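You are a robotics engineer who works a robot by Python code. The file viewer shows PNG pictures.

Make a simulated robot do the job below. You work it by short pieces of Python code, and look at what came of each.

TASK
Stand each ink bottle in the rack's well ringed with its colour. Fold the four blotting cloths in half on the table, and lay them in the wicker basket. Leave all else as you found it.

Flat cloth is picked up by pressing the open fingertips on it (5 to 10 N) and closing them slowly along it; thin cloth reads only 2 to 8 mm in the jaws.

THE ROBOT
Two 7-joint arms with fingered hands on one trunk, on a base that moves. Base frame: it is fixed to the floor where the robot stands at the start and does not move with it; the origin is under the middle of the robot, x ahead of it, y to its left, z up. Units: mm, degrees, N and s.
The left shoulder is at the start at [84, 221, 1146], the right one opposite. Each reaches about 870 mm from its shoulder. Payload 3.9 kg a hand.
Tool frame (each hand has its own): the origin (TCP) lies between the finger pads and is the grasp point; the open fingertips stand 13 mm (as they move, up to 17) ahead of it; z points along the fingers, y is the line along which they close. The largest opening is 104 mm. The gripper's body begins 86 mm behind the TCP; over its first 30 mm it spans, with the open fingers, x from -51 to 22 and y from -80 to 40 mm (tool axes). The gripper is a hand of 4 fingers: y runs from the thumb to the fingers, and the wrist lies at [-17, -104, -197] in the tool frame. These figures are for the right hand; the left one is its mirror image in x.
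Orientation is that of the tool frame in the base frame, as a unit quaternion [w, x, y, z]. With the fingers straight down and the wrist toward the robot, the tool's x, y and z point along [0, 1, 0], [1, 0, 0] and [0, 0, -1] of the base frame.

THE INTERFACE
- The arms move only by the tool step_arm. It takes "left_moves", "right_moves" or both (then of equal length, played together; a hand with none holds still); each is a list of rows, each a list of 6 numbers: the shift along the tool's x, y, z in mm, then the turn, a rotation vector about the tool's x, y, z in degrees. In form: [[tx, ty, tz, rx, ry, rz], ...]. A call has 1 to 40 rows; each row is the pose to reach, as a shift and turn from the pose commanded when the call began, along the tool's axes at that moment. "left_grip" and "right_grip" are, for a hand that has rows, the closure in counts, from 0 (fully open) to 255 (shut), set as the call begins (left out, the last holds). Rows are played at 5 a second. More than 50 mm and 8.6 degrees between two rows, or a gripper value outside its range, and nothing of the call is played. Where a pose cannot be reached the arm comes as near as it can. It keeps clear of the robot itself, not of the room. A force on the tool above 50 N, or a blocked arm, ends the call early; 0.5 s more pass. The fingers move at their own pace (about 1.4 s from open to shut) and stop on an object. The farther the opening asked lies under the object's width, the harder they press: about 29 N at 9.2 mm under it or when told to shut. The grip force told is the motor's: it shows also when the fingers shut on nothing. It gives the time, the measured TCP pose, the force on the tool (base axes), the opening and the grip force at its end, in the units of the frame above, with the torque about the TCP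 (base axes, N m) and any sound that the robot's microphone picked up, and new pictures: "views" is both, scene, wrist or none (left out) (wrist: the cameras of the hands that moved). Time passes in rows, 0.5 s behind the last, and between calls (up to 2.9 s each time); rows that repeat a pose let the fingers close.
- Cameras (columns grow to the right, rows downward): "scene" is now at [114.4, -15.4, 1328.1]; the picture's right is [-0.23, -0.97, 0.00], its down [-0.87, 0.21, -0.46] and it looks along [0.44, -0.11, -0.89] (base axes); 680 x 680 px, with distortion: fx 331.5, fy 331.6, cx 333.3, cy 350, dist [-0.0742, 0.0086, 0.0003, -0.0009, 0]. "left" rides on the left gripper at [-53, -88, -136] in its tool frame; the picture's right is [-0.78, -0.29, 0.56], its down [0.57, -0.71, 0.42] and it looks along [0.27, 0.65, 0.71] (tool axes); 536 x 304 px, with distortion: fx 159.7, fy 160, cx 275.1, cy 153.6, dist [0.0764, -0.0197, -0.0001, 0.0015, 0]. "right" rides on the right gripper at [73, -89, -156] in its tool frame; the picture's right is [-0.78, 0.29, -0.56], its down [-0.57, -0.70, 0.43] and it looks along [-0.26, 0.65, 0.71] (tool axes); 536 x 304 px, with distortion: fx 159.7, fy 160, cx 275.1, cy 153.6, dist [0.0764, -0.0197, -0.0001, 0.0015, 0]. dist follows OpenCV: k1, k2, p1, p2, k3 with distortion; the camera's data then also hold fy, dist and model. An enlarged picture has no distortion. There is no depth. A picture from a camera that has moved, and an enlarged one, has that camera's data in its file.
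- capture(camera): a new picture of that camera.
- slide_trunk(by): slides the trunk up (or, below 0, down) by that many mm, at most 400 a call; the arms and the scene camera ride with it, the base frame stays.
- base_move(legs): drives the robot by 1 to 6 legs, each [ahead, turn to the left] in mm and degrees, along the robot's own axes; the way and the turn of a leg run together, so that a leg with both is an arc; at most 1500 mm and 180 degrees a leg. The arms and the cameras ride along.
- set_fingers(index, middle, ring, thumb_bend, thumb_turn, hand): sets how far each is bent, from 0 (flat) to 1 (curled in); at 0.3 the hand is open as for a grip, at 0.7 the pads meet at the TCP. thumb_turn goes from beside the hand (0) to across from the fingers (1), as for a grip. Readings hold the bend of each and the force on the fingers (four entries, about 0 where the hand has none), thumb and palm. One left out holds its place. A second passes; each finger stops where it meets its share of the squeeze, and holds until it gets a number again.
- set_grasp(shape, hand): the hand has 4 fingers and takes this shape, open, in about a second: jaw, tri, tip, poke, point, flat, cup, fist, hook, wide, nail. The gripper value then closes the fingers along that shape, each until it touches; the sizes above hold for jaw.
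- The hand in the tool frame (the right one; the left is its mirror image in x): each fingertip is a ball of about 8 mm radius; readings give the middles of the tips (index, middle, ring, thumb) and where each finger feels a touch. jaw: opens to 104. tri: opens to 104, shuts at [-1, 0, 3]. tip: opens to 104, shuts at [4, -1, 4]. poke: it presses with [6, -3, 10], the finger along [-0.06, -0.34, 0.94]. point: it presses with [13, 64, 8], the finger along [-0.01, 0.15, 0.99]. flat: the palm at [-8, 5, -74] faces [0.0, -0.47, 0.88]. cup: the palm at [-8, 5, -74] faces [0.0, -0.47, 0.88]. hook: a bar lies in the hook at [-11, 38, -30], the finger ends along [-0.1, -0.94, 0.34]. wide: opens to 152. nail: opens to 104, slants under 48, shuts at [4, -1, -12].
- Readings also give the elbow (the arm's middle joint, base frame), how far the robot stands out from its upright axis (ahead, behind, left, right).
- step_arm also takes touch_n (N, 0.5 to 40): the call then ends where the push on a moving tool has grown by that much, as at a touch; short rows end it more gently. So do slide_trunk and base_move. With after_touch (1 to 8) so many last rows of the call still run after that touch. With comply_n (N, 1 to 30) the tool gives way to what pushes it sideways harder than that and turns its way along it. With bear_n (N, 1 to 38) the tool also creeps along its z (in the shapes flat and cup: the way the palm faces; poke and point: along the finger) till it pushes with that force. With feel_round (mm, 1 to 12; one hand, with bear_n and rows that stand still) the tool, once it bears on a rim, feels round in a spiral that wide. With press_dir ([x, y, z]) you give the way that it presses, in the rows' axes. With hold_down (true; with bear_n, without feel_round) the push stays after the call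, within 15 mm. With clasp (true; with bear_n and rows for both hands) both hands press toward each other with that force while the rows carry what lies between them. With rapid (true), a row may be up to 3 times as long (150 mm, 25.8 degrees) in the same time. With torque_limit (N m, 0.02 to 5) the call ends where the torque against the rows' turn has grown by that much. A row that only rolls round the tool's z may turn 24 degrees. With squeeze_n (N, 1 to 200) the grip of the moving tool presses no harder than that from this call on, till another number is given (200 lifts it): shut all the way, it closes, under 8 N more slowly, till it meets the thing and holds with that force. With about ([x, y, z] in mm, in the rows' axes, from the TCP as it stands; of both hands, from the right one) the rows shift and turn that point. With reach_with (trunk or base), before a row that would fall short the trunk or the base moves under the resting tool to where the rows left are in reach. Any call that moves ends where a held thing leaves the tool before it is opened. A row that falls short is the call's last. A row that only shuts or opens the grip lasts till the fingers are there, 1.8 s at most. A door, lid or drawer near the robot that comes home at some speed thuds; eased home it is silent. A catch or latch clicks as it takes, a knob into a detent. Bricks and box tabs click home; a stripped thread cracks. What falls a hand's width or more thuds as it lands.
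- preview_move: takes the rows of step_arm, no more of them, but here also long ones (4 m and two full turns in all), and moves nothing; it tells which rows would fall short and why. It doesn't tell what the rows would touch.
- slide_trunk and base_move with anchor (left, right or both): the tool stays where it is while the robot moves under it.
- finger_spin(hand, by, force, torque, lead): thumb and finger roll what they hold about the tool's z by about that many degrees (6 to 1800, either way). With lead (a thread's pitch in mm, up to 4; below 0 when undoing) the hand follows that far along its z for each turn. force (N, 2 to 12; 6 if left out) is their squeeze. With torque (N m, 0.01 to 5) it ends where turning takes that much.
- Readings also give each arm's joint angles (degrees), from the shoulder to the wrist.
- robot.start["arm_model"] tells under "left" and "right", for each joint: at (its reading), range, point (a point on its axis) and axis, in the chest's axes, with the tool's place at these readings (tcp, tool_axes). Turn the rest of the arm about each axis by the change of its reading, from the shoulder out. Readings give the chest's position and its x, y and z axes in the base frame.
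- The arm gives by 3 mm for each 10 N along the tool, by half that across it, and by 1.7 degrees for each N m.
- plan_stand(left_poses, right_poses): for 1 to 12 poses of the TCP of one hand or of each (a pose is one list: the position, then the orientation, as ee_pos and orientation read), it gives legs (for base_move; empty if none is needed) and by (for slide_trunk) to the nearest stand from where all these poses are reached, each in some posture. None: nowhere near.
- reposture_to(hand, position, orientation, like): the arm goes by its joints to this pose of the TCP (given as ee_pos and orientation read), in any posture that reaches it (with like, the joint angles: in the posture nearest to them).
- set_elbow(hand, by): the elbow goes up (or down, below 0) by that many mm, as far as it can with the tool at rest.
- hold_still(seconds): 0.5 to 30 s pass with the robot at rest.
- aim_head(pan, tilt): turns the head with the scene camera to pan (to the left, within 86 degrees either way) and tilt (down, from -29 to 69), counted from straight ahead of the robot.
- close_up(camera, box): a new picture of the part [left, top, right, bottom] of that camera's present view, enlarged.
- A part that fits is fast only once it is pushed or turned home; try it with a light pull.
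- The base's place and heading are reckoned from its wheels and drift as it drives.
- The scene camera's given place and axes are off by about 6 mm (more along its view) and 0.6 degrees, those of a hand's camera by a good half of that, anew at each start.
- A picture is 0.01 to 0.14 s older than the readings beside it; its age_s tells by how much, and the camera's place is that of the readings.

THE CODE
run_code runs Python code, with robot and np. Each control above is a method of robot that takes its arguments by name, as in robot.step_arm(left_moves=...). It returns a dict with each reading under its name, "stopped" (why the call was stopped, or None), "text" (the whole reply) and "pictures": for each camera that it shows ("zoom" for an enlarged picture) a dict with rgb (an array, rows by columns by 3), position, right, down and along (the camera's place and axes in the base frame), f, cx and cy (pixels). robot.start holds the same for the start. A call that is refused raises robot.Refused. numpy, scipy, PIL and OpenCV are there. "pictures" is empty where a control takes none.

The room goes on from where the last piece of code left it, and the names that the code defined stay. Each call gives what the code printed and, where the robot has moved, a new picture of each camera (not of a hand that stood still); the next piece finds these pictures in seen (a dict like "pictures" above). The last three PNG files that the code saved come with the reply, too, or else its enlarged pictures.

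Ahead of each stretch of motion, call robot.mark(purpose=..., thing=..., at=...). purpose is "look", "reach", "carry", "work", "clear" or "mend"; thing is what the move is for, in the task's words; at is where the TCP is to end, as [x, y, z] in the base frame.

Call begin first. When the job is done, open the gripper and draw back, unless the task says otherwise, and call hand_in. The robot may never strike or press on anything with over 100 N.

Request:
begin()

```text
The code runs in /workdir/runs/start0.
clock: 0.0
left_ee_pos: [572.4, 81.2, 946.5]
left_orientation: [-0.003, 0.708, 0.706, -0.001]
left_ft_force: [0.0, 0.0, 0.0]
left_moment: [0.0, 0.0, 0.0]
left_grip_width: 103.7
left_gripper_force: 0.0
left_shape: jaw
left_bend: [0.3, 0.3, 0.3, 0.3, 0.98]
left_finger forces: [0.1, 0.0, 0.0, 0.0, 0.0, 0.1]
left_fingertips: [[-11.5, 58.7, 2.7], [11.2, 60.7, 4.4], [34.6, 60.0, 0.0], [-0.5, -60.5, 1.0]]
left_joint angles: [44.0, 39.5, -42.5, 118.6, 30.3, -96.0, 61.6]
left_elbow: [290.7, 361.8, 998.8]
right_ee_pos: [356.1, -360.1, 992.0]
right_orientation: [0.004, 0.706, 0.708, 0.004]
right_ft_force: [0.0, 0.0, 0.0]
right_moment: [0.0, 0.0, 0.0]
right_grip_width: 103.6
right_gripper_force: 0.0
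right_shape: jaw
right_bend: [0.3, 0.3, 0.3, 0.3, 0.98]
right_finger forces: [0.0, 0.0, 0.0, 0.0, 0.0, 0.0]
right_fingertips: [[12.1, 59.0, 2.9], [-11.2, 60.5, 3.8], [-34.9, 59.2, -0.8], [1.0, -59.8, 1.2]]
right_joint angles: [-3.0, 26.9, 50.4, 139.1, -127.0, 114.7, 172.6]
right_elbow: [72.9, -374.1, 893.0]
trunk travel left (down, up): [-594.0, 346.0]
robot x, y, heading: [-2.5, -4.3, -0.2]
stands out: [650.0, 240.0, 440.0, 480.0]
chest position: [0.1, -0.2, 1140.7]
chest axes: [[1.0, 0.0, -0.0001], [0.0, 1.0, 0.0001], [0.0001, -0.0001, 1.0]]
head pan, tilt: [-13.4, 62.8]
at 0 s; pictures: scene, right, left
```

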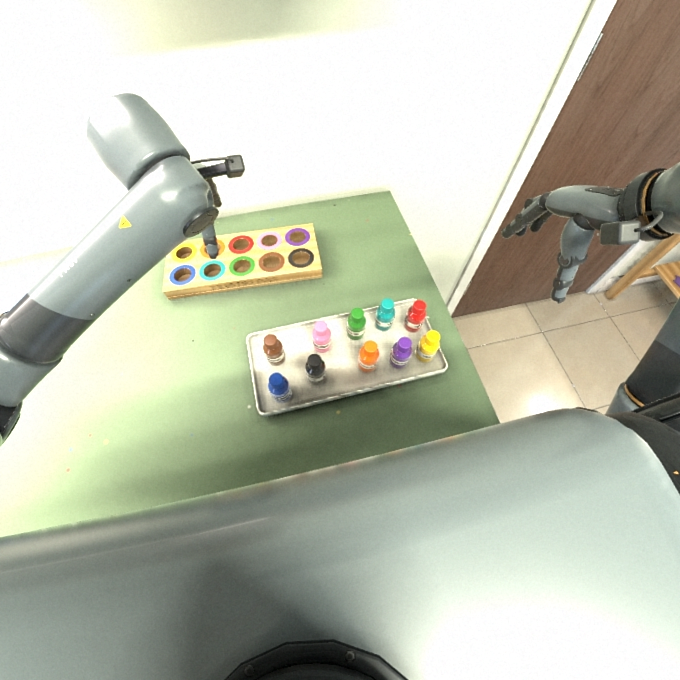

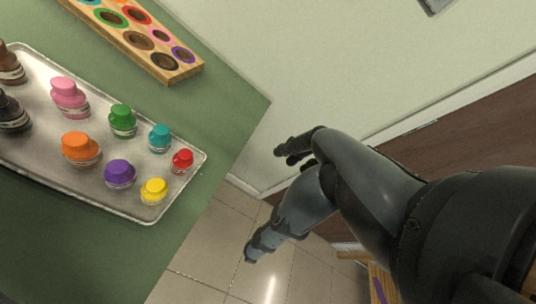

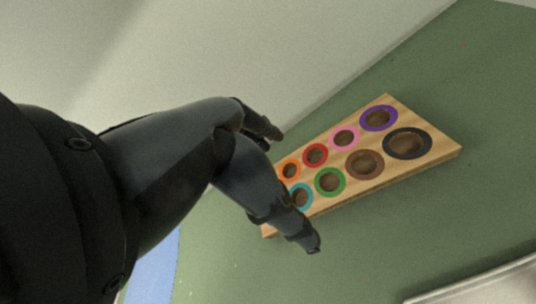

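```python
import json, os
print(robot.start.keys())
for k,v in robot.start.items():
    if k not in ('pictures','text'): print(k, v)
for c,p in robot.start['pictures'].items():
    print(c, {k:v for k,v in p.items() if k!='rgb'})
print([m for m in dir(robot) if not m.startswith('_')])
z1=robot.close_up(camera='scene', box=[235,275,460,435])
z2=robot.close_up(camera='scene', box=[155,195,335,315])
print(z1.keys())
print({k:v for k,v in z1['pictures']['zoom'].items() if k!='rgb'}, z1['pictures']['zoom']['rgb'].shape)
print(os.listdir('.'))
```

```text
dict_keys(['stopped', 'text', 'clock', 'left_ee_pos', 'left_orientation', 'left_ft_force', 'left_moment', 'left_grip_width', 'left_gripper_force', 'left_shape', 'left_bend', 'left_finger forces', 'left_fingertips', 'left_joint angles', 'left_elbow', 'right_ee_pos', 'right_orientation', 'right_ft_force', 'right_moment', 'right_grip_width', 'right_gripper_force', 'right_shape', 'right_bend', 'right_finger forces', 'right_fingertips', 'right_joint angles', 'right_elbow', 'trunk travel left (down, up)', 'robot x, y, heading', 'stands out', 'chest position', 'chest axes', 'head pan, tilt', 'pictures', 'arm_model'])
stopped None
clock 0.0
left_ee_pos [572.4, 81.2, 946.5]
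left_orientation [-0.003, 0.708, 0.706, -0.001]
left_ft_force [0.0, 0.0, 0.0]
left_moment [0.0, 0.0, 0.0]
left_grip_width 103.7
left_gripper_force 0.0
left_shape jaw
left_bend [0.3, 0.3, 0.3, 0.3, 0.98]
left_finger forces [0.1, 0.0, 0.0, 0.0, 0.0, 0.1]
left_fingertips [[-11.5, 58.7, 2.7], [11.2, 60.7, 4.4], [34.6, 60.0, 0.0], [-0.5, -60.5, 1.0]]
left_joint angles [44.0, 39.5, -42.5, 118.6, 30.3, -96.0, 61.6]
left_elbow [290.7, 361.8, 998.8]
right_ee_pos [356.1, -360.1, 992.0]
right_orientation [0.004, 0.706, 0.708, 0.004]
right_ft_force [0.0, 0.0, 0.0]
right_moment [0.0, 0.0, 0.0]
right_grip_width 103.6
right_gripper_force 0.0
right_shape jaw
right_bend [0.3, 0.3, 0.3, 0.3, 0.98]
right_finger forces [0.0, 0.0, 0.0, 0.0, 0.0, 0.0]
right_fingertips [[12.1, 59.0, 2.9], [-11.2, 60.5, 3.8], [-34.9, 59.2, -0.8], [1.0, -59.8, 1.2]]
right_joint angles [-3.0, 26.9, 50.4, 139.1, -127.0, 114.7, 172.6]
right_elbow [72.9, -374.1, 893.0]
trunk travel left (down, up) [-594.0, 346.0]
robot x, y, heading [-2.5, -4.3, -0.2]
stands out [650.0, 240.0, 440.0, 480.0]
chest position [0.1, -0.2, 1140.7]
chest axes [[1.0, 0.0, -0.0001], [0.0, 1.0, 0.0001], [0.0001, -0.0001, 1.0]]
head pan, tilt [-13.4, 62.8]
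arm_model {'left': {'at': [44.04, 39.52, -42.46, 118.6, 30.29, -96.03, 61.55], 'range': [[-66.0, 170.0], [-23.0, 147.0], [-147.0, 147.0], [2.0, 144.0], [-164.0, 164.0], [-115.0, 115.0], [-172.0, 172.0]], 'point': [[69.8, 153.6, 0.1], [84.1, 221.4, 5.6], [139.9, 270.0, -39.8], [291.2, 362.6, -141.7], [352.4, 271.7, -113.9], [468.8, 97.5, 2.9], [501.6, 97.6, -41.2]], 'axis': [[0.0, -0.9554, -0.2955], [0.7187, -0.2054, 0.6643], [-0.6431, -0.5595, 0.5228], [-0.2902, -0.4537, -0.8426], [-0.3143, 0.8768, -0.3639], [-0.7065, -0.4721, -0.5272], [-0.5975, -0.0013, 0.8019]], 'slides': [False, False, False, False, False, False, False], 'tcp': [572.1, 81.2, -194.3], 'tool_axes': [[0.0031, 1.0, 0.0039], [1.0, -0.0031, -0.0054], [-0.0054, 0.004, -1.0]]}, 'right': {'at': [-2.97, 26.85, 50.45, 139.11, -127.0, 114.67, 172.58], 'range': [[-66.0, 170.0], [-23.0, 147.0], [-147.0, 147.0], [2.0, 144.0], [-164.0, 164.0], [-115.0, 115.0], [-172.0, 172.0]], 'point': [[69.8, -153.5, 0.1], [68.8, -223.0, 0.1], [64.4, -262.1, -77.2], [73.2, -374.3, -248.1], [136.8, -411.4, -162.2], [249.2, -377.1, 46.7], [282.8, -377.0, 3.2]], 'axis': [[0.0, -0.9553, 0.2956], [-0.9987, 0.0153, 0.0493], [-0.0509, -0.4513, -0.8909], [-0.7645, -0.5564, 0.3256], [0.4592, -0.1155, 0.8808], [0.0988, 0.992, 0.0786], [0.6107, 0.0019, -0.7919]], 'slides': [False, False, False, False, False, False, False], 'tcp': [355.8, -360.0, -148.6], 'tool_axes': [[-0.0035, 1.0, -0.0003], [0.9999, 0.0035, 0.0111], [0.0111, -0.0002, -0.9999]]}}
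scene {'position': array([ 114.4,  -15.4, 1328.1]), 'right': array([-0.2318, -0.9728,  0.    ]), 'down': array([-0.8654,  0.2062, -0.4567]), 'along': array([ 0.4443, -0.1058, -0.8896]), 'f': 331.5, 'cx': 333.3, 'cy': 350.0, 'fy': 331.6, 'dist': array([-0.0742,  0.0086,  0.0003, -0.0009,  0.    ]), 'model': 'radial', 'age_s': 0.117}
right {'position': array([ 265.4, -287.8, 1146.6]), 'right': array([ 0.2923, -0.7759,  0.5591]), 'down': array([-0.6889, -0.5763, -0.4396]), 'along': array([ 0.6633, -0.2567, -0.703 ]), 'f': 159.7, 'cx': 275.1, 'cy': 153.6, 'fy': 160.0, 'dist': array([ 0.0764, -0.0197, -0.0001,  0.0015,  0.    ]), 'model': 'radial', 'age_s': 0.103}
left {'position': array([ 485.1,   28.4, 1080.9]), 'right': array([-0.2961, -0.7736, -0.5603]), 'down': array([-0.7069,  0.572 , -0.416 ]), 'along': array([ 0.6424,  0.2729, -0.7162]), 'f': 159.7, 'cx': 275.1, 'cy': 153.6, 'fy': 160.0, 'dist': array([ 0.0764, -0.0197, -0.0001,  0.0015,  0.    ]), 'model': 'radial', 'age_s': 0.101}
['Refused', 'start']
dict_keys(['stopped', 'text', '2.98 times; it has an f, cx and cy of its own', 'pictures'])
{'position': array([ 114.4,  -15.4, 1328.1]), 'right': array([-0.2318, -0.9728,  0.    ]), 'down': array([-0.8654,  0.2062, -0.4567]), 'along': array([ 0.4443, -0.1058, -0.8896]), 'f': 987.7, 'cx': 296.0, 'cy': 324.7, 'age_s': 0.117} (680, 680, 3)
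['now.json', '.link', '.new', '.mark', '.shown', 'printed.txt', 'pics']
at 0 s; pictures: 002_zoom.png, 003_zoom.png
```

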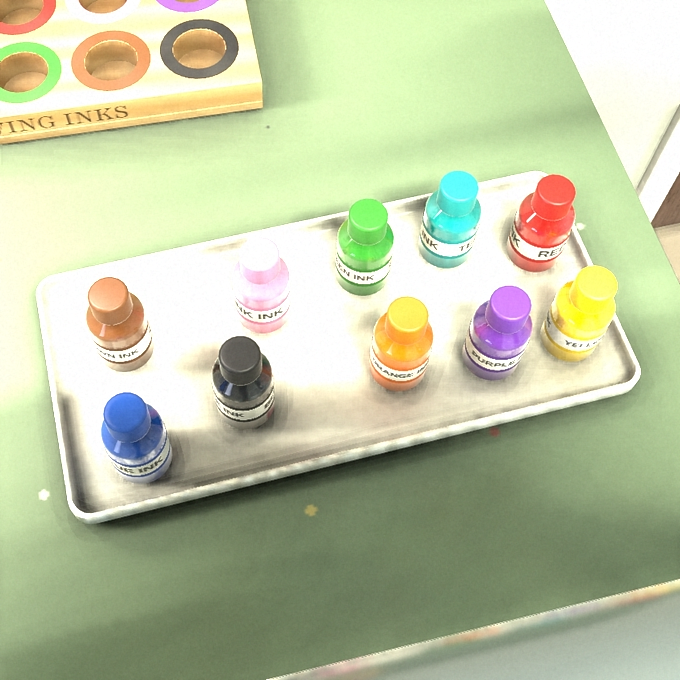

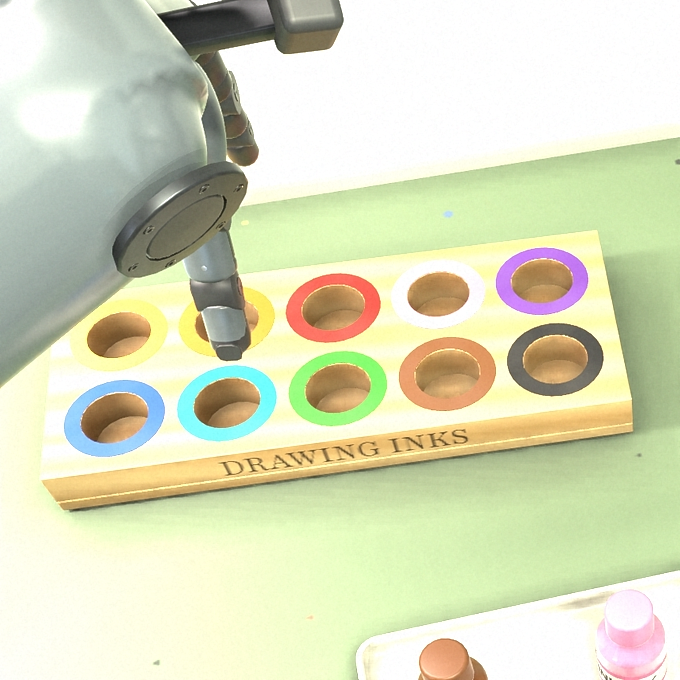

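```python
from PIL import Image
P={}
P['s0']=robot.start['pictures']['scene']; P['r0']=robot.start['pictures']['right']; P['l0']=robot.start['pictures']['left']
P['z_tray']=z1['pictures']['zoom']; P['z_rack']=z2['pictures']['zoom']
robot.mark(purpose='look', thing='blotting cloths and wicker basket', at=[572,81,946])
r=robot.aim_head(pan=50, tilt=42)
print(r['text'])
P['s1']=r['pictures']['scene']
print({k:v for k,v in P['s1'].items() if k!='rgb'})
```

```text
clock: 1.7
left_ee_pos: [572.4, 81.2, 946.5]
left_orientation: [-0.003, 0.708, 0.706, -0.001]
left_ft_force: [-0.1, 0.0, 0.1]
left_moment: [0.0, -0.01, 0.0]
left_grip_width: 103.7
left_gripper_force: 0.1
left_shape: jaw
left_bend: [0.3, 0.3, 0.3, 0.3, 0.98]
left_finger forces: [0.1, 0.1, 0.1, 0.1, 0.0, 0.0]
left_fingertips: [[-11.5, 58.7, 2.7], [11.2, 60.7, 4.4], [34.6, 60.0, 0.0], [-0.5, -60.5, 1.0]]
left_joint angles: [44.0, 39.5, -42.5, 118.6, 30.3, -96.0, 61.6]
left_elbow: [290.7, 361.8, 998.8]
right_ee_pos: [356.1, -360.1, 992.0]
right_orientation: [0.004, 0.706, 0.708, 0.004]
right_ft_force: [0.1, 0.0, 0.1]
right_moment: [0.0, 0.02, 0.0]
right_grip_width: 103.6
right_gripper_force: 0.1
right_shape: jaw
right_bend: [0.3, 0.3, 0.3, 0.3, 0.98]
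right_finger forces: [0.0, 0.1, 0.0, 0.0, 0.1, 0.0]
right_fingertips: [[12.1, 59.0, 2.9], [-11.2, 60.5, 3.8], [-34.9, 59.2, -0.8], [1.0, -59.8, 1.2]]
right_joint angles: [-3.0, 26.9, 50.4, 139.1, -127.0, 114.7, 172.6]
right_elbow: [72.9, -374.1, 893.0]
trunk travel left (down, up): [-594.0, 346.0]
robot x, y, heading: [-2.5, -4.3, -0.2]
stands out: [650.0, 240.0, 440.0, 480.0]
chest position: [0.0, -0.2, 1140.7]
chest axes: [[1.0, 0.0, -0.0001], [0.0, 1.0, 0.0001], [0.0001, -0.0001, 1.0]]
head pan, tilt: [49.9, 42.0]
{'position': array([ 106.8,   67.3, 1356.4]), 'right': array([ 7.652e-01, -6.438e-01, -1.000e-04]), 'down': array([-0.4307, -0.5118, -0.7434]), 'along': array([ 0.4785,  0.5689, -0.6689]), 'f': 331.5, 'cx': 333.3, 'cy': 350.0, 'fy': 331.6, 'dist': array([-0.0742,  0.0086,  0.0003, -0.0009,  0.    ]), 'model': 'radial', 'age_s': 0.121}
at 2 s; pictures: scene
```

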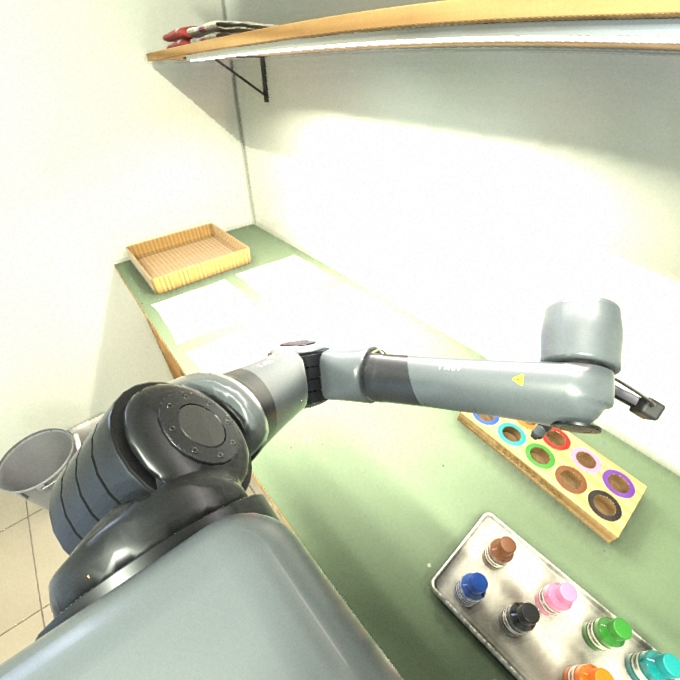

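```python
z=robot.close_up(camera='scene', box=[105,200,405,400]); P['z_cl']=z['pictures']['zoom']
z=robot.close_up(camera='scene', box=[440,390,670,560]); P['z_rack1']=z['pictures']['zoom']
z=robot.close_up(camera='scene', box=[420,500,680,680]); P['z_tray1']=z['pictures']['zoom']
```

```text
at 2 s; pictures: 006_zoom.png, 007_zoom.png, 008_zoom.png
```

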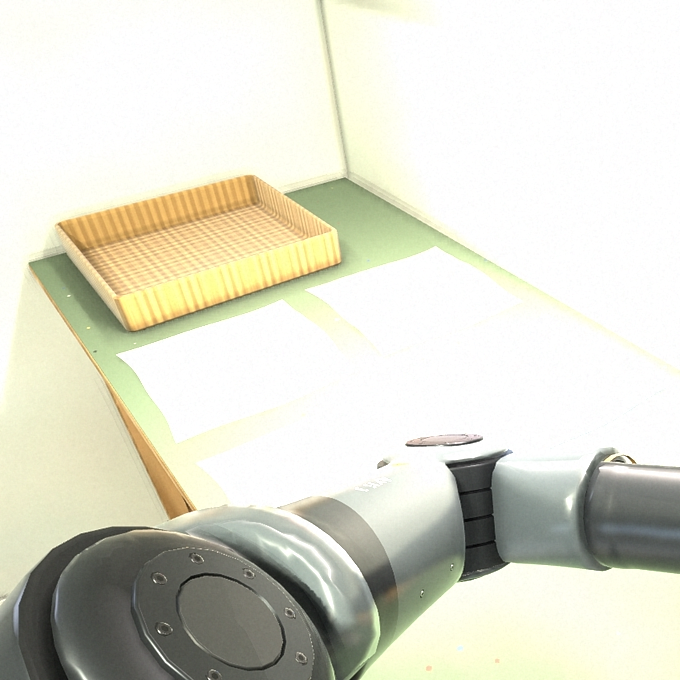

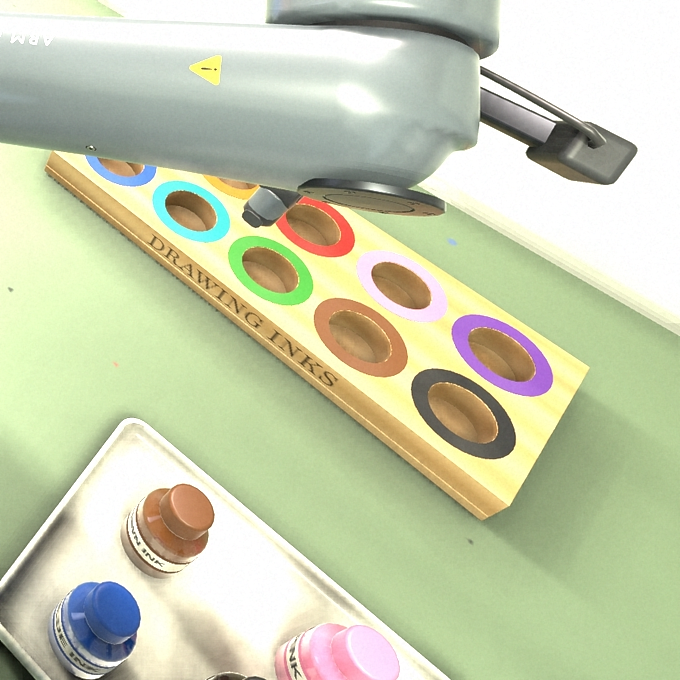

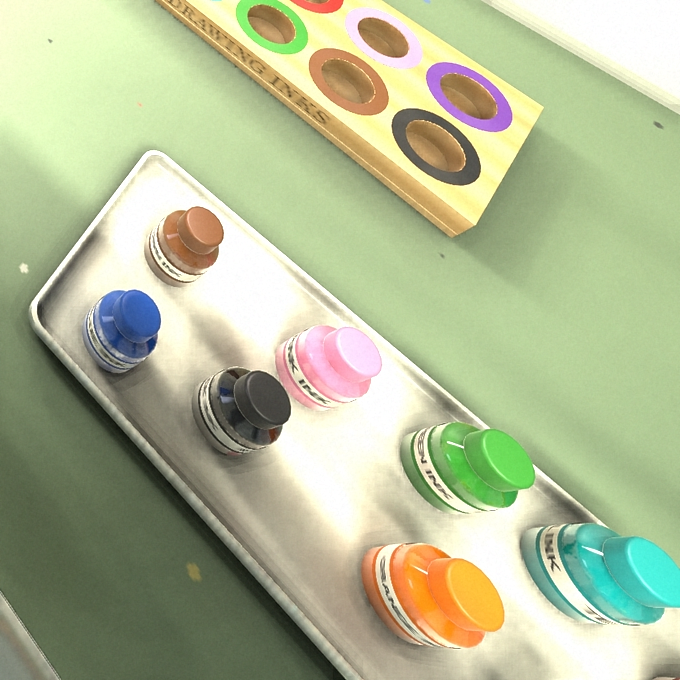

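```python
import cv2
from scipy.spatial.transform import Rotation as Rot
def ray(p,u,v):
    f=p['f']; fy=p.get('fy',f)
    if 'dist' in p and p['dist'] is not None:
        K=np.array([[f,0,p['cx']],[0,fy,p['cy']],[0,0,1.]])
        xy=cv2.undistortPointsIter(np.array([[[u,v]]],float),K,np.array(p['dist'],float),None,None,(cv2.TERM_CRITERIA_COUNT|cv2.TERM_CRITERIA_EPS,100,1e-10))[0,0]
    else:
        xy=((u-p['cx'])/f,(v-p['cy'])/fy)
    d=np.array(p['along'])+xy[0]*np.array(p['right'])+xy[1]*np.array(p['down'])
    return np.array(p['position'],float), d/np.linalg.norm(d)
def onz(p,u,v,z):
    o,d=ray(p,u,v); return o+d*(z-o[2])/d[2]
def proj(p,X):
    X=np.atleast_2d(np.array(X,float))-np.array(p['position'])
    c=np.stack([X@p['right'],X@p['down'],X@p['along']],1)
    x=c[:,0]/c[:,2]; y=c[:,1]/c[:,2]
    if 'dist' in p and p['dist'] is not None:
        k1,k2,p1,p2,k3=p['dist']; r2=x*x+y*y; g=1+k1*r2+k2*r2**2+k3*r2**3
        x,y=x*g+2*p1*x*y+p2*(r2+2*x*x), y*g+p1*(r2+2*y*y)+2*p2*x*y
    return np.stack([p['f']*x+p['cx'],p.get('fy',p['f'])*y+p['cy']],1)
def tri(obs):
    A=np.zeros((3,3)); b=np.zeros(3); R=[]
    for p,u,v in obs:
        o,d=ray(p,u,v); M=np.eye(3)-np.outer(d,d); A+=M; b+=M@o; R.append((o,M))
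    X=np.linalg.solve(A,b)
    return X,[round(float(np.linalg.norm(M@(X-o))),1) for o,M in R]
np.set_printoptions(precision=1,suppress=True,linewidth=160)
z=robot.close_up(camera='right', box=[0,20,220,240]); P['zr_tray']=z['pictures']['zoom']
z=robot.close_up(camera='right', box=[60,0,210,100]); P['zr_rack']=z['pictures']['zoom']
z=robot.close_up(camera='left', box=[255,80,470,245]); P['zl_rack']=z['pictures']['zoom']
for k in ['zr_tray','zr_rack','zl_rack']: print(P[k]['rgb'].shape,P[k]['f'])
```

```text
(306, 536, 3) 227.4
(306, 536, 3) 513.4
(306, 536, 3) 302.8
at 2 s; pictures: 009_zoom.png, 010_zoom.png, 011_zoom.png
```

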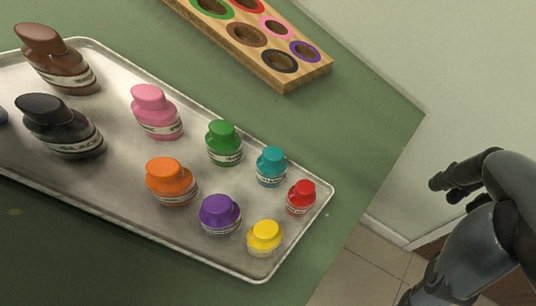

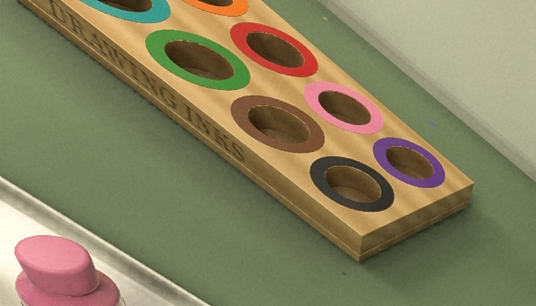

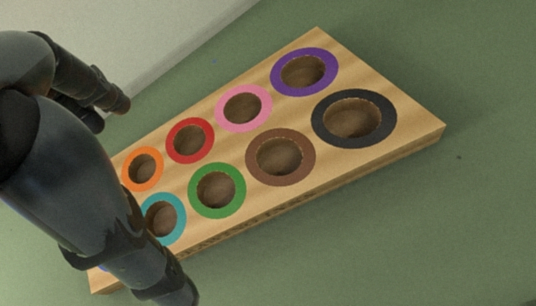

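```python
zr,zr1,rr,lr=P['z_rack'],P['z_rack1'],P['zr_rack'],P['zl_rack']
obsW={
'black':[(zr,555,359),(zr1,463,413),(rr,352,184),(lr,354,118)],
'purple':[(zr,542,281),(zr1,502,355),(rr,409,162),(lr,304,71)],
'brown':[(zr,447,374),(zr1,361,337),(rr,278,124),(lr,280,157)],
'pink':[(zr,438,294),(zr1,402,285),(rr,343,107),(lr,243,108)],
'green':[(zr,338,388),(zr1,270,270),(rr,198,59),(lr,217,190)],
'red':[(zr,333,307),(rr,274,49),(lr,190,140)],
'teal':[(zr,227,403),(zr1,191,211),(lr,162,218)],
}
for k,o in obsW.items(): print(k,*tri(o))
print('corner FR top',*tri([(zr,632,398),(zr1,509,506),(rr,362,236),(lr,447,125)]))
print('corner FR bot',*tri([(zr,633,432),(zr1,483,520),(rr,359,262),(lr,440,141)]))
print('corner BR top',*tri([(zr,598,231),(zr1,589,367),(rr,474,184),(lr,317,27)]))
print('speck',*tri([(zr,639,455),(zr1,471,541),(rr,344,273),(lr,459,157)]))
print('blue speck',*tri([(zr,448,214),(zr1,452,242),(rr,432,124)]))
zt,zt1,rt=P['z_tray'],P['z_tray1'],P['zr_tray']
obsB={
'brown':[(zt,108,295),(zt1,203,226),(rt,36,30)],
'blue':[(zt,125,411),(zt1,140,314)],
'black':[(zt,239,355),(zt1,266,398),(rt,38,104)],
'pink':[(zt,260,256),(zt1,355,352),(rt,147,93)],
'green':[(zt,369,215),(zt1,503,458),(rt,221,128)],
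'teal':[(zt,459,187),(zt1,648,570),(rt,272,154)],
'red':[(zt,556,190),(rt,304,187)],
'orange':[(zt,407,314),(zt1,470,594),(rt,163,167)],
'purple':[(zt,511,303),(rt,217,205)],
'yellow':[(zt,598,283),(rt,266,229)],
}
for k,o in obsB.items(): print(k,*tri(o))
print('yellow speck',*tri([(zt,311,510),(zt1,194,573),(rt,14,212)]))
print('table corner',*tri([(P['s0'],390,191),(rt,426,113)]))
```

```text
black [591.9 -61.9 818.3] [2.3, 3.3, 6.2, 3.5]
purple [651.4 -65.5 819.5] [2.8, 3.1, 7.1, 4.1]
brown [594.8  -2.1 819.1] [2.7, 2.9, 5.9, 2.8]
pink [653.7  -5.7 820.9] [2.8, 2.2, 6.3, 3.3]
green [597.6  57.2 820. ] [2.6, 2.5, 5.6, 1.2]
red [657.3  53.6 821.5] [3.0, 5.5, 2.5]
teal [603.4 117.7 814.2] [1.5, 0.9, 0.6]
corner FR top [556.7 -97.1 815.4] [1.8, 3.9, 6.7, 4.4]
corner FR bot [556.5 -97.2 789.2] [3.1, 3.5, 7.1, 4.2]
corner BR top [ 686.9 -104.7  816.5] [2.7, 2.8, 7.5, 5.8]
speck [541.8 -97.2 786. ] [2.8, 4.0, 6.9, 3.9]
blue speck [753.4 -22.4 791.6] [4.5, 2.6, 6.8]
brown [392.8  23.2 857.2] [1.8, 3.6, 5.0]
blue [313.1  24.2 872.6] [1.5, 1.5]
black [340.6 -39.5 855.1] [1.5, 3.6, 3.6]
pink [399.  -63.2 855.2] [1.9, 3.6, 4.9]
green [ 410.3 -129.6  855.9] [1.5, 3.8, 4.6]
teal [ 416.7 -185.4  856.2] [1.6, 4.2, 5.1]
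red [ 404.8 -238.5  855.2] [3.4, 3.4]
orange [ 344.1 -133.3  854.3] [1.5, 4.5, 4.6]
purple [ 340.5 -189.5  851.8] [2.4, 2.4]
yellow [ 341.9 -240.1  852.5] [3.3, 3.3]
yellow speck [271.4 -62.9 781.1] [1.7, 4.4, 4.4]
table corner [ 775.2 -317.   805.9] [8.1, 8.1]
at 2 s; pictures: none, as the robot has not moved
```

```python
z=robot.close_up(camera='scene', box=[560,455,660,545]); P['z_w']=z['pictures']['zoom']
z=robot.close_up(camera='scene', box=[440,525,550,635]); P['z_b']=z['pictures']['zoom']
z=robot.close_up(camera='left', box=[330,95,440,175]); P['zl_w']=z['pictures']['zoom']
for k in ['z_w','z_b','zl_w']: print(P[k]['rgb'].shape,P[k]['f'])
```

```text
(680, 680, 3) 1788.8
(680, 680, 3) 1706.5
(306, 536, 3) 622.3
at 2 s; pictures: 012_zoom.png, 013_zoom.png, 014_zoom.png
```

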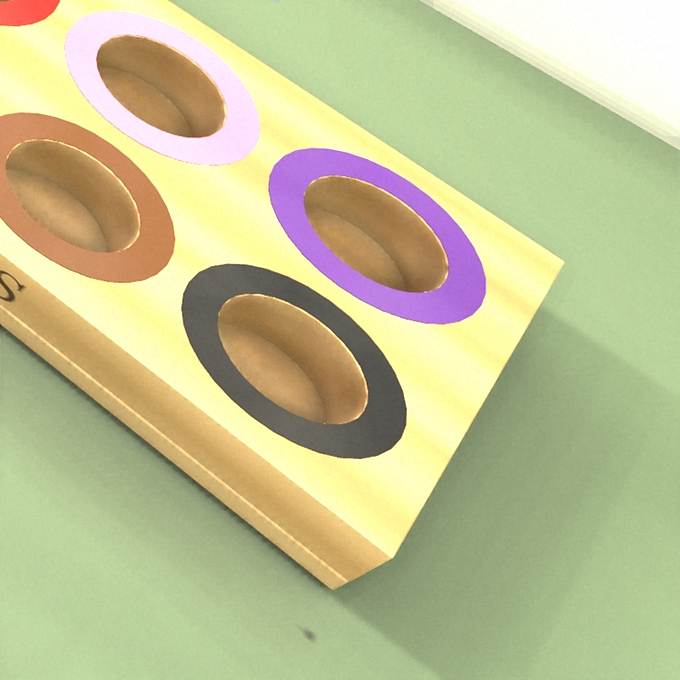

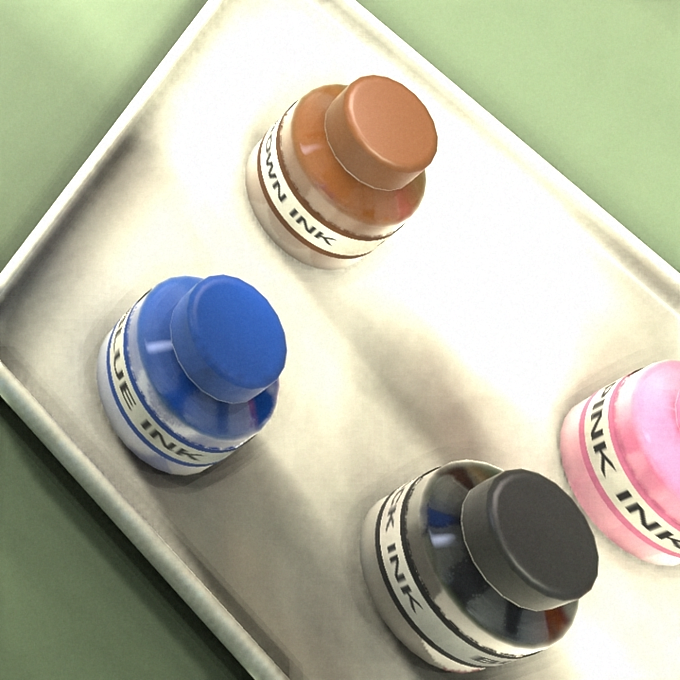

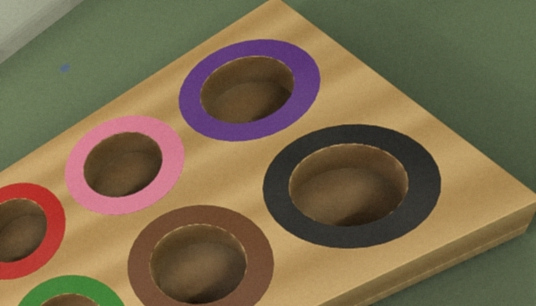

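```python
def ortho(p,z,x0,x1,y0,y1,s=3,grid=20):
    # picture: up=+x, left=+y
    H=int((x1-x0)*s); W=int((y1-y0)*s)
    xs=x1-(np.arange(H)+.5)/s; ys=y1-(np.arange(W)+.5)/s
    X=np.stack([np.repeat(xs,W),np.tile(ys,H),np.full(H*W,z)],1)
    uv=proj(p,X).reshape(H,W,2).astype(np.float32)
    im=cv2.remap(np.ascontiguousarray(p['rgb']),uv[...,0],uv[...,1],cv2.INTER_CUBIC)
    if grid:
        for x in range(int(np.ceil(x0/grid))*grid,int(x1)+1,grid):
            v=int((x1-x)*s); cv2.line(im,(0,v),(6,v),(255,0,0),1); cv2.putText(im,str(x),(7,v+4),0,.35,(255,0,0),1)
            for y in range(int(np.ceil(y0/grid))*grid,int(y1)+1,grid):
                cv2.circle(im,(int((y1-y)*s),v),1,(255,0,0),-1)
        for y in range(int(np.ceil(y0/grid))*grid,int(y1)+1,grid):
            u=int((y1-y)*s); cv2.putText(im,str(y),(u-10,10),0,.35,(255,0,0),1)
    return im
def save(im,n): Image.fromarray(im).save(n)
a=ortho(P['z_w'],818,540,700,-110,40,4); b=ortho(P['zl_w'],818,540,700,-110,40,4)
save(np.hstack([a,b]),'o1.png')
a=ortho(P['z_rack'],818,540,710,-110,230,3); save(a,'o2.png')
a=ortho(P['z_tray'],853,270,480,-290,90,3); save(a,'o3.png')
```

```text
at 2 s; pictures: o1.png, o2.png, o3.png
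```

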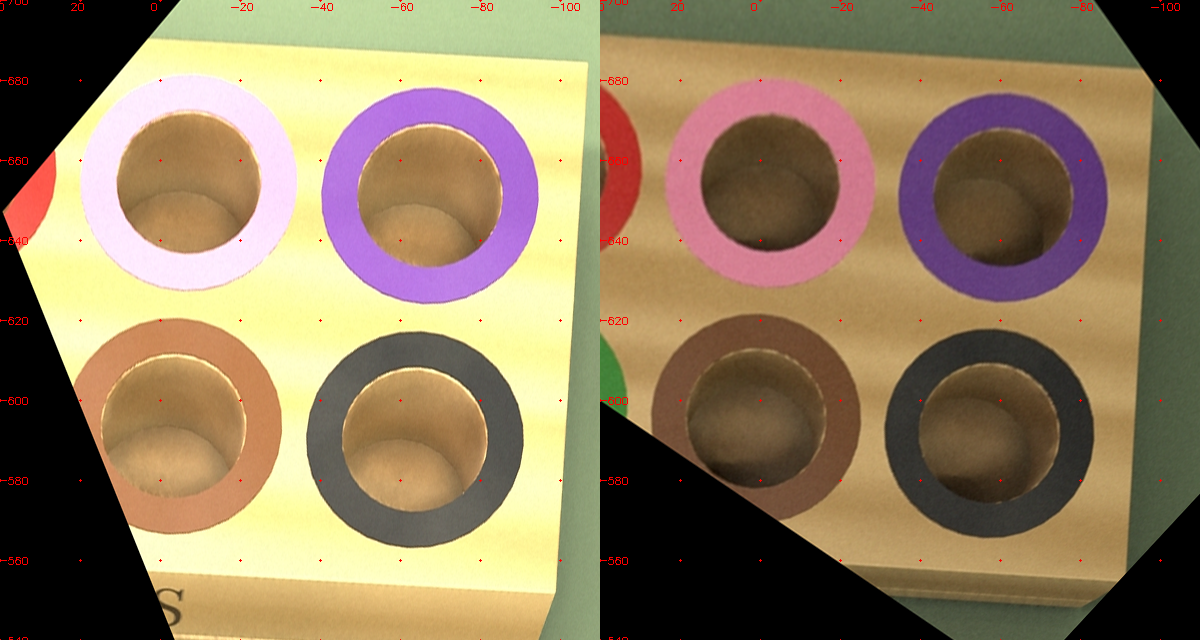

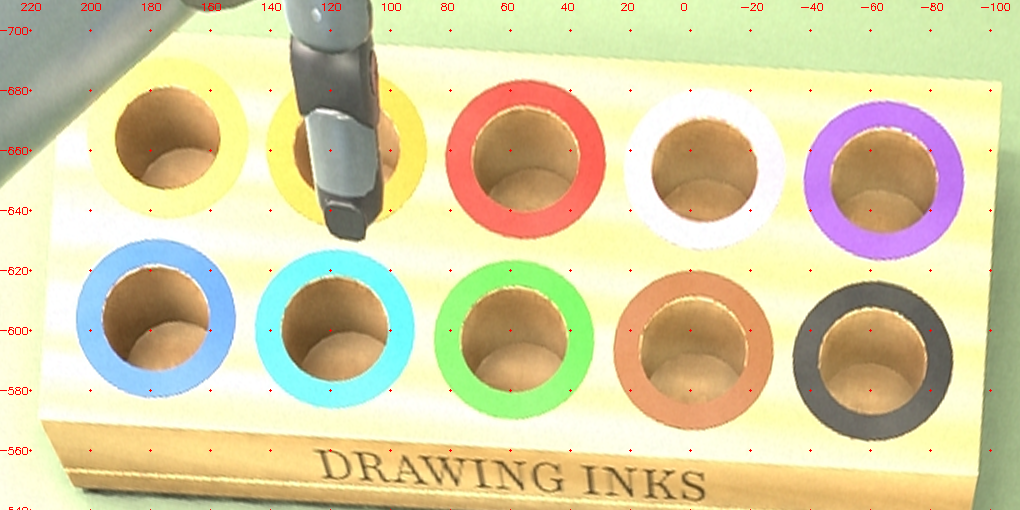

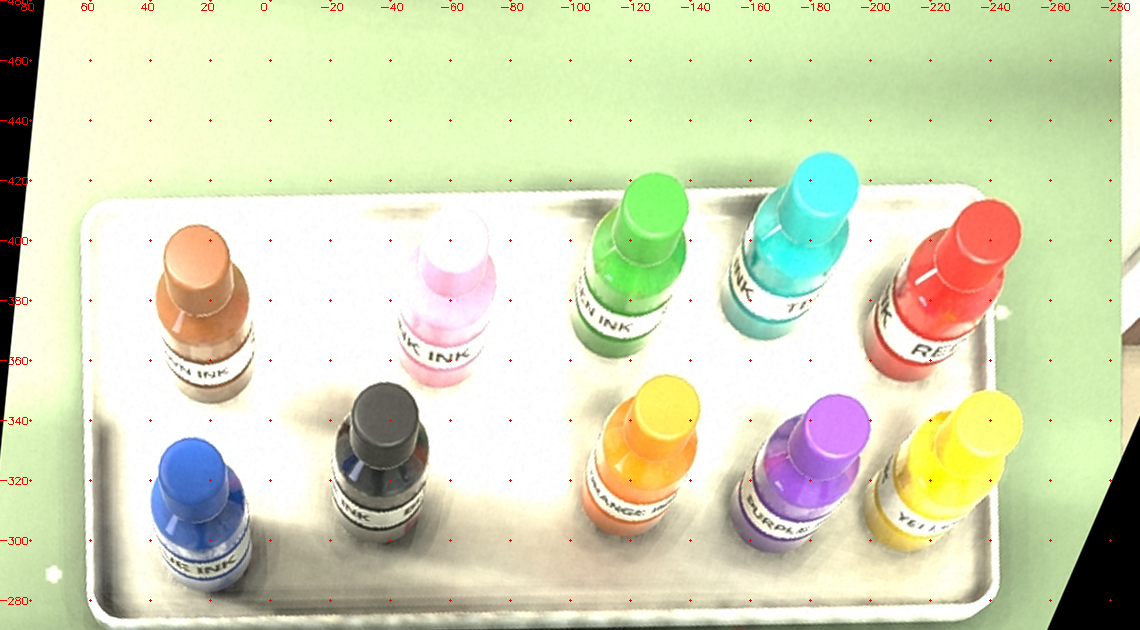

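```python
from scipy.optimize import least_squares
from scipy.ndimage import map_coordinates, gaussian_filter
def samp(img,uv):
    return np.stack([map_coordinates(img[...,c],[uv[:,1],uv[:,0]],order=1,mode='nearest') for c in range(3)],1)
def fimg(p,sig=0.7):
    if '_f' not in p: p['_f']=np.stack([gaussian_filter(p['rgb'][...,c].astype(np.float32),sig) for c in range(3)],2)
    return p['_f']
def ring_edges(p,c,z,R,w=3.0,n=90):
    img=fimg(p); H,W=img.shape[:2]
    out=[]
    rs=np.arange(-w,w+1e-6,0.1)
    for a in np.linspace(0,2*np.pi,n,endpoint=False):
        d=np.array([np.cos(a),np.sin(a),0])
        X=np.array([c[0],c[1],z])+np.outer(R+rs,d)
        uv=proj(p,X)
        if uv.min()<2 or uv[:,0].max()>W-3 or uv[:,1].max()>H-3: continue
        s=samp(img,uv); s=gaussian_filter(s,(2,0),mode='nearest'); g=np.linalg.norm(np.gradient(s,axis=0),axis=1)
        i=np.argmax(g)
        if 2<i<len(rs)-3 and g[i]>0.7: out.append(np.r_[uv[i],X[i,:2]])
    return np.array(out)
def circfit(xy,R=None,c0=None,fs=0.25):
    c0=xy.mean(0) if c0 is None else np.array(c0[:2],float)
    if R is None:
        r=least_squares(lambda q:np.hypot(*(xy-q[:2]).T)-q[2],np.r_[c0,np.hypot(*(xy-c0).T).mean()],loss='cauchy',f_scale=fs); return r.x,r.fun
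    r=least_squares(lambda q:np.hypot(*(xy-q[:2]).T)-R,c0,loss='cauchy',f_scale=fs); return np.r_[r.x,R],r.fun
def fit_ring(p,c,z,R=26.7,ws=(4.5,2.5,1.2)):
    c=np.array(c[:2],float)
    for w in ws:
        E=ring_edges(p,c,z,R,w)
        if len(E)<12: return None
        q,res=circfit(E[:,2:],c0=c); c=q[:2]; R=q[2] if abs(q[2]-R)<1.5 else R
    ok=np.abs(res)<0.5
    return q,E[ok],ok.sum()
np.set_printoptions(precision=2,suppress=True,linewidth=160)
W0={'black':(590.5,-61),'brown':(594,-1),'green':(597,59),'teal':(600.5,118.5),'blue':(604,178),
    'purple':(650,-64.5),'pink':(654,-5),'red':(657,55),'orange':(660.5,114.5),'yellow':(664,174)}
for name,off in [('z_rack',(0,0)),('z_rack1',(0,-2.5)),('z_w',(0,-2.5)),('zl_rack',(1,3)),('zl_w',(1,3)),('zr_rack',(0,-6))]:
    print(name)
    for k,c in W0.items():
        r=fit_ring(P[name],np.add(c,off),818)
        if r is not None and r[2]>30:
            ri=fit_ring(P[name],r[0],818,17.8,(1.5,1.0))
            print('  ',k,r[0],r[2], None if ri is None else ri[0])
```

```text
z_rack
   black [589.57 -60.94  26.68] 90 [589.77 -60.97  18.  ]
   brown [593.14  -1.16  26.7 ] 90 [593.33  -1.2   17.9 ]
   green [596.73  58.62  26.62] 90 [596.42  58.63  17.46]
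   teal [600.34 118.36  26.53] 90 [600.18 118.41  17.5 ]
   blue [603.83 178.02  26.58] 90 [603.69 178.04  17.41]
   purple [649.71 -64.65  26.62] 90 [649.3  -64.57  17.35]
   pink [653.65  -4.92  26.93] 90 [653.21  -4.85  17.49]
   red [656.85  54.78  26.67] 90 [657.27  54.57  17.79]
   orange [660.39 114.46  26.78] 69 [659.99 114.4   17.5 ]
   yellow [663.88 174.05  26.92] 77 [663.87 174.14  17.32]
z_rack1
   black [590.04 -63.66  27.02] 90 [590.26 -63.65  18.24]
   brown [593.43  -3.31  26.98] 90 [593.62  -3.53  18.06]
   green [596.76  56.98  26.85] 89 [596.43  57.05  17.64]
   teal [600.06 117.11  26.65] 90 [600.   117.21  17.63]
   blue [603.56 177.2   26.78] 45 [604.44 177.59  18.44]
   purple [651.07 -67.41  27.04] 88 [650.59 -67.31  17.57]
   pink [654.81  -7.09  27.22] 87 [654.29  -6.99  17.68]
   red [657.57  53.02  26.84] 63 [657.27  53.15  17.25]
z_w
   black [590.06 -63.73  27.1 ] 90 [590.14 -63.73  18.12]
   brown [593.43  -3.47  27.04] 67 [593.5   -3.58  18.  ]
   purple [650.99 -67.49  27.1 ] 90 [651.13 -67.56  17.98]
   pink [654.63  -7.23  27.05] 90 [654.15  -7.12  17.74]
zl_rack
   black [591.82 -57.36  26.06] 90 [592.25 -57.46  17.76]
   brown [595.54   0.96  26.13] 90 [595.04   1.24  16.75]
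   green [599.22  59.36  26.12] 90 [598.97  59.39  17.06]
   teal [602.92 117.66  25.93] 58 [602.84 117.73  17.08]
   purple [650.82 -60.83  26.01] 90 [650.46 -60.69  16.85]
   pink [654.86  -2.67  26.28] 81 [654.48  -2.58  17.09]
   red [658.22  55.66  25.93] 86 [657.95  55.73  16.92]
   orange [661.89 114.01  26.18] 79 [661.8  113.91  17.03]
zl_w
   black [591.63 -57.31  26.15] 90 [591.82 -57.35  17.6 ]
   brown [595.27   1.02  26.21] 64 [595.5   0.7  17.4]
   purple [650.56 -60.78  26.1 ] 90 [650.29 -60.66  17.05]
   pink [654.43  -2.61  26.16] 90 [654.2   -2.53  17.22]
   red [657.87  55.6   26.06] 50 [657.61  55.47  16.96]
zr_rack
at 2 s; pictures: none, as the robot has not moved
```

```python
def draw_circ(im,p,c,R,col=(255,0,0),ax=(0,0,1),s=1,dots=True):
    ax=np.array(ax,float); ax/=np.linalg.norm(ax); e1=np.cross(ax,[0,1,0.01]); e1/=np.linalg.norm(e1); e2=np.cross(ax,e1)
    a=np.linspace(0,2*np.pi,72 if dots else 300)
    uv=proj(p,np.array(c)+R*(np.outer(np.cos(a),e1)+np.outer(np.sin(a),e2)))
    uv=(uv+0.5)*s-0.5
    for u,v in uv:
        if abs(u)<5000 and abs(v)<5000: cv2.circle(im,(int(round(u)),int(round(v))),1 if dots else 0,col,-1)
def up(p,s=2): return cv2.resize(p['rgb'],None,fx=s,fy=s,interpolation=cv2.INTER_CUBIC)
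z=robot.close_up(camera='right', box=[90,95,200,160]); P['zr_b']=z['pictures']['zoom']
z=robot.close_up(camera='right', box=[50,120,180,210]); P['zr_b2']=z['pictures']['zoom']
p=P['z_b']; im=up(p,2)
for (u,v) in [(392,125),(237,334),(543,534)]:
    c=onz(p,u,v,853); print(c)
    for dz,R,col in [(0,11,(255,0,0)),(-15,11,(255,0,0)),(-25,16,(0,255,0)),(-62,16,(0,0,255))]:
        draw_circ(im,p,c+[0,0,dz],R,col,s=2)
save(im,'o1.png'); save(up(P['zr_b'],2),'o2.png'); save(up(P['zr_b2'],2),'o3.png')
```

```text
[391.71  20.72 853.  ]
[319.91  22.46 853.  ]
[339.13 -42.19 853.  ]
at 2 s; pictures: o1.png, o2.png, o3.png
```

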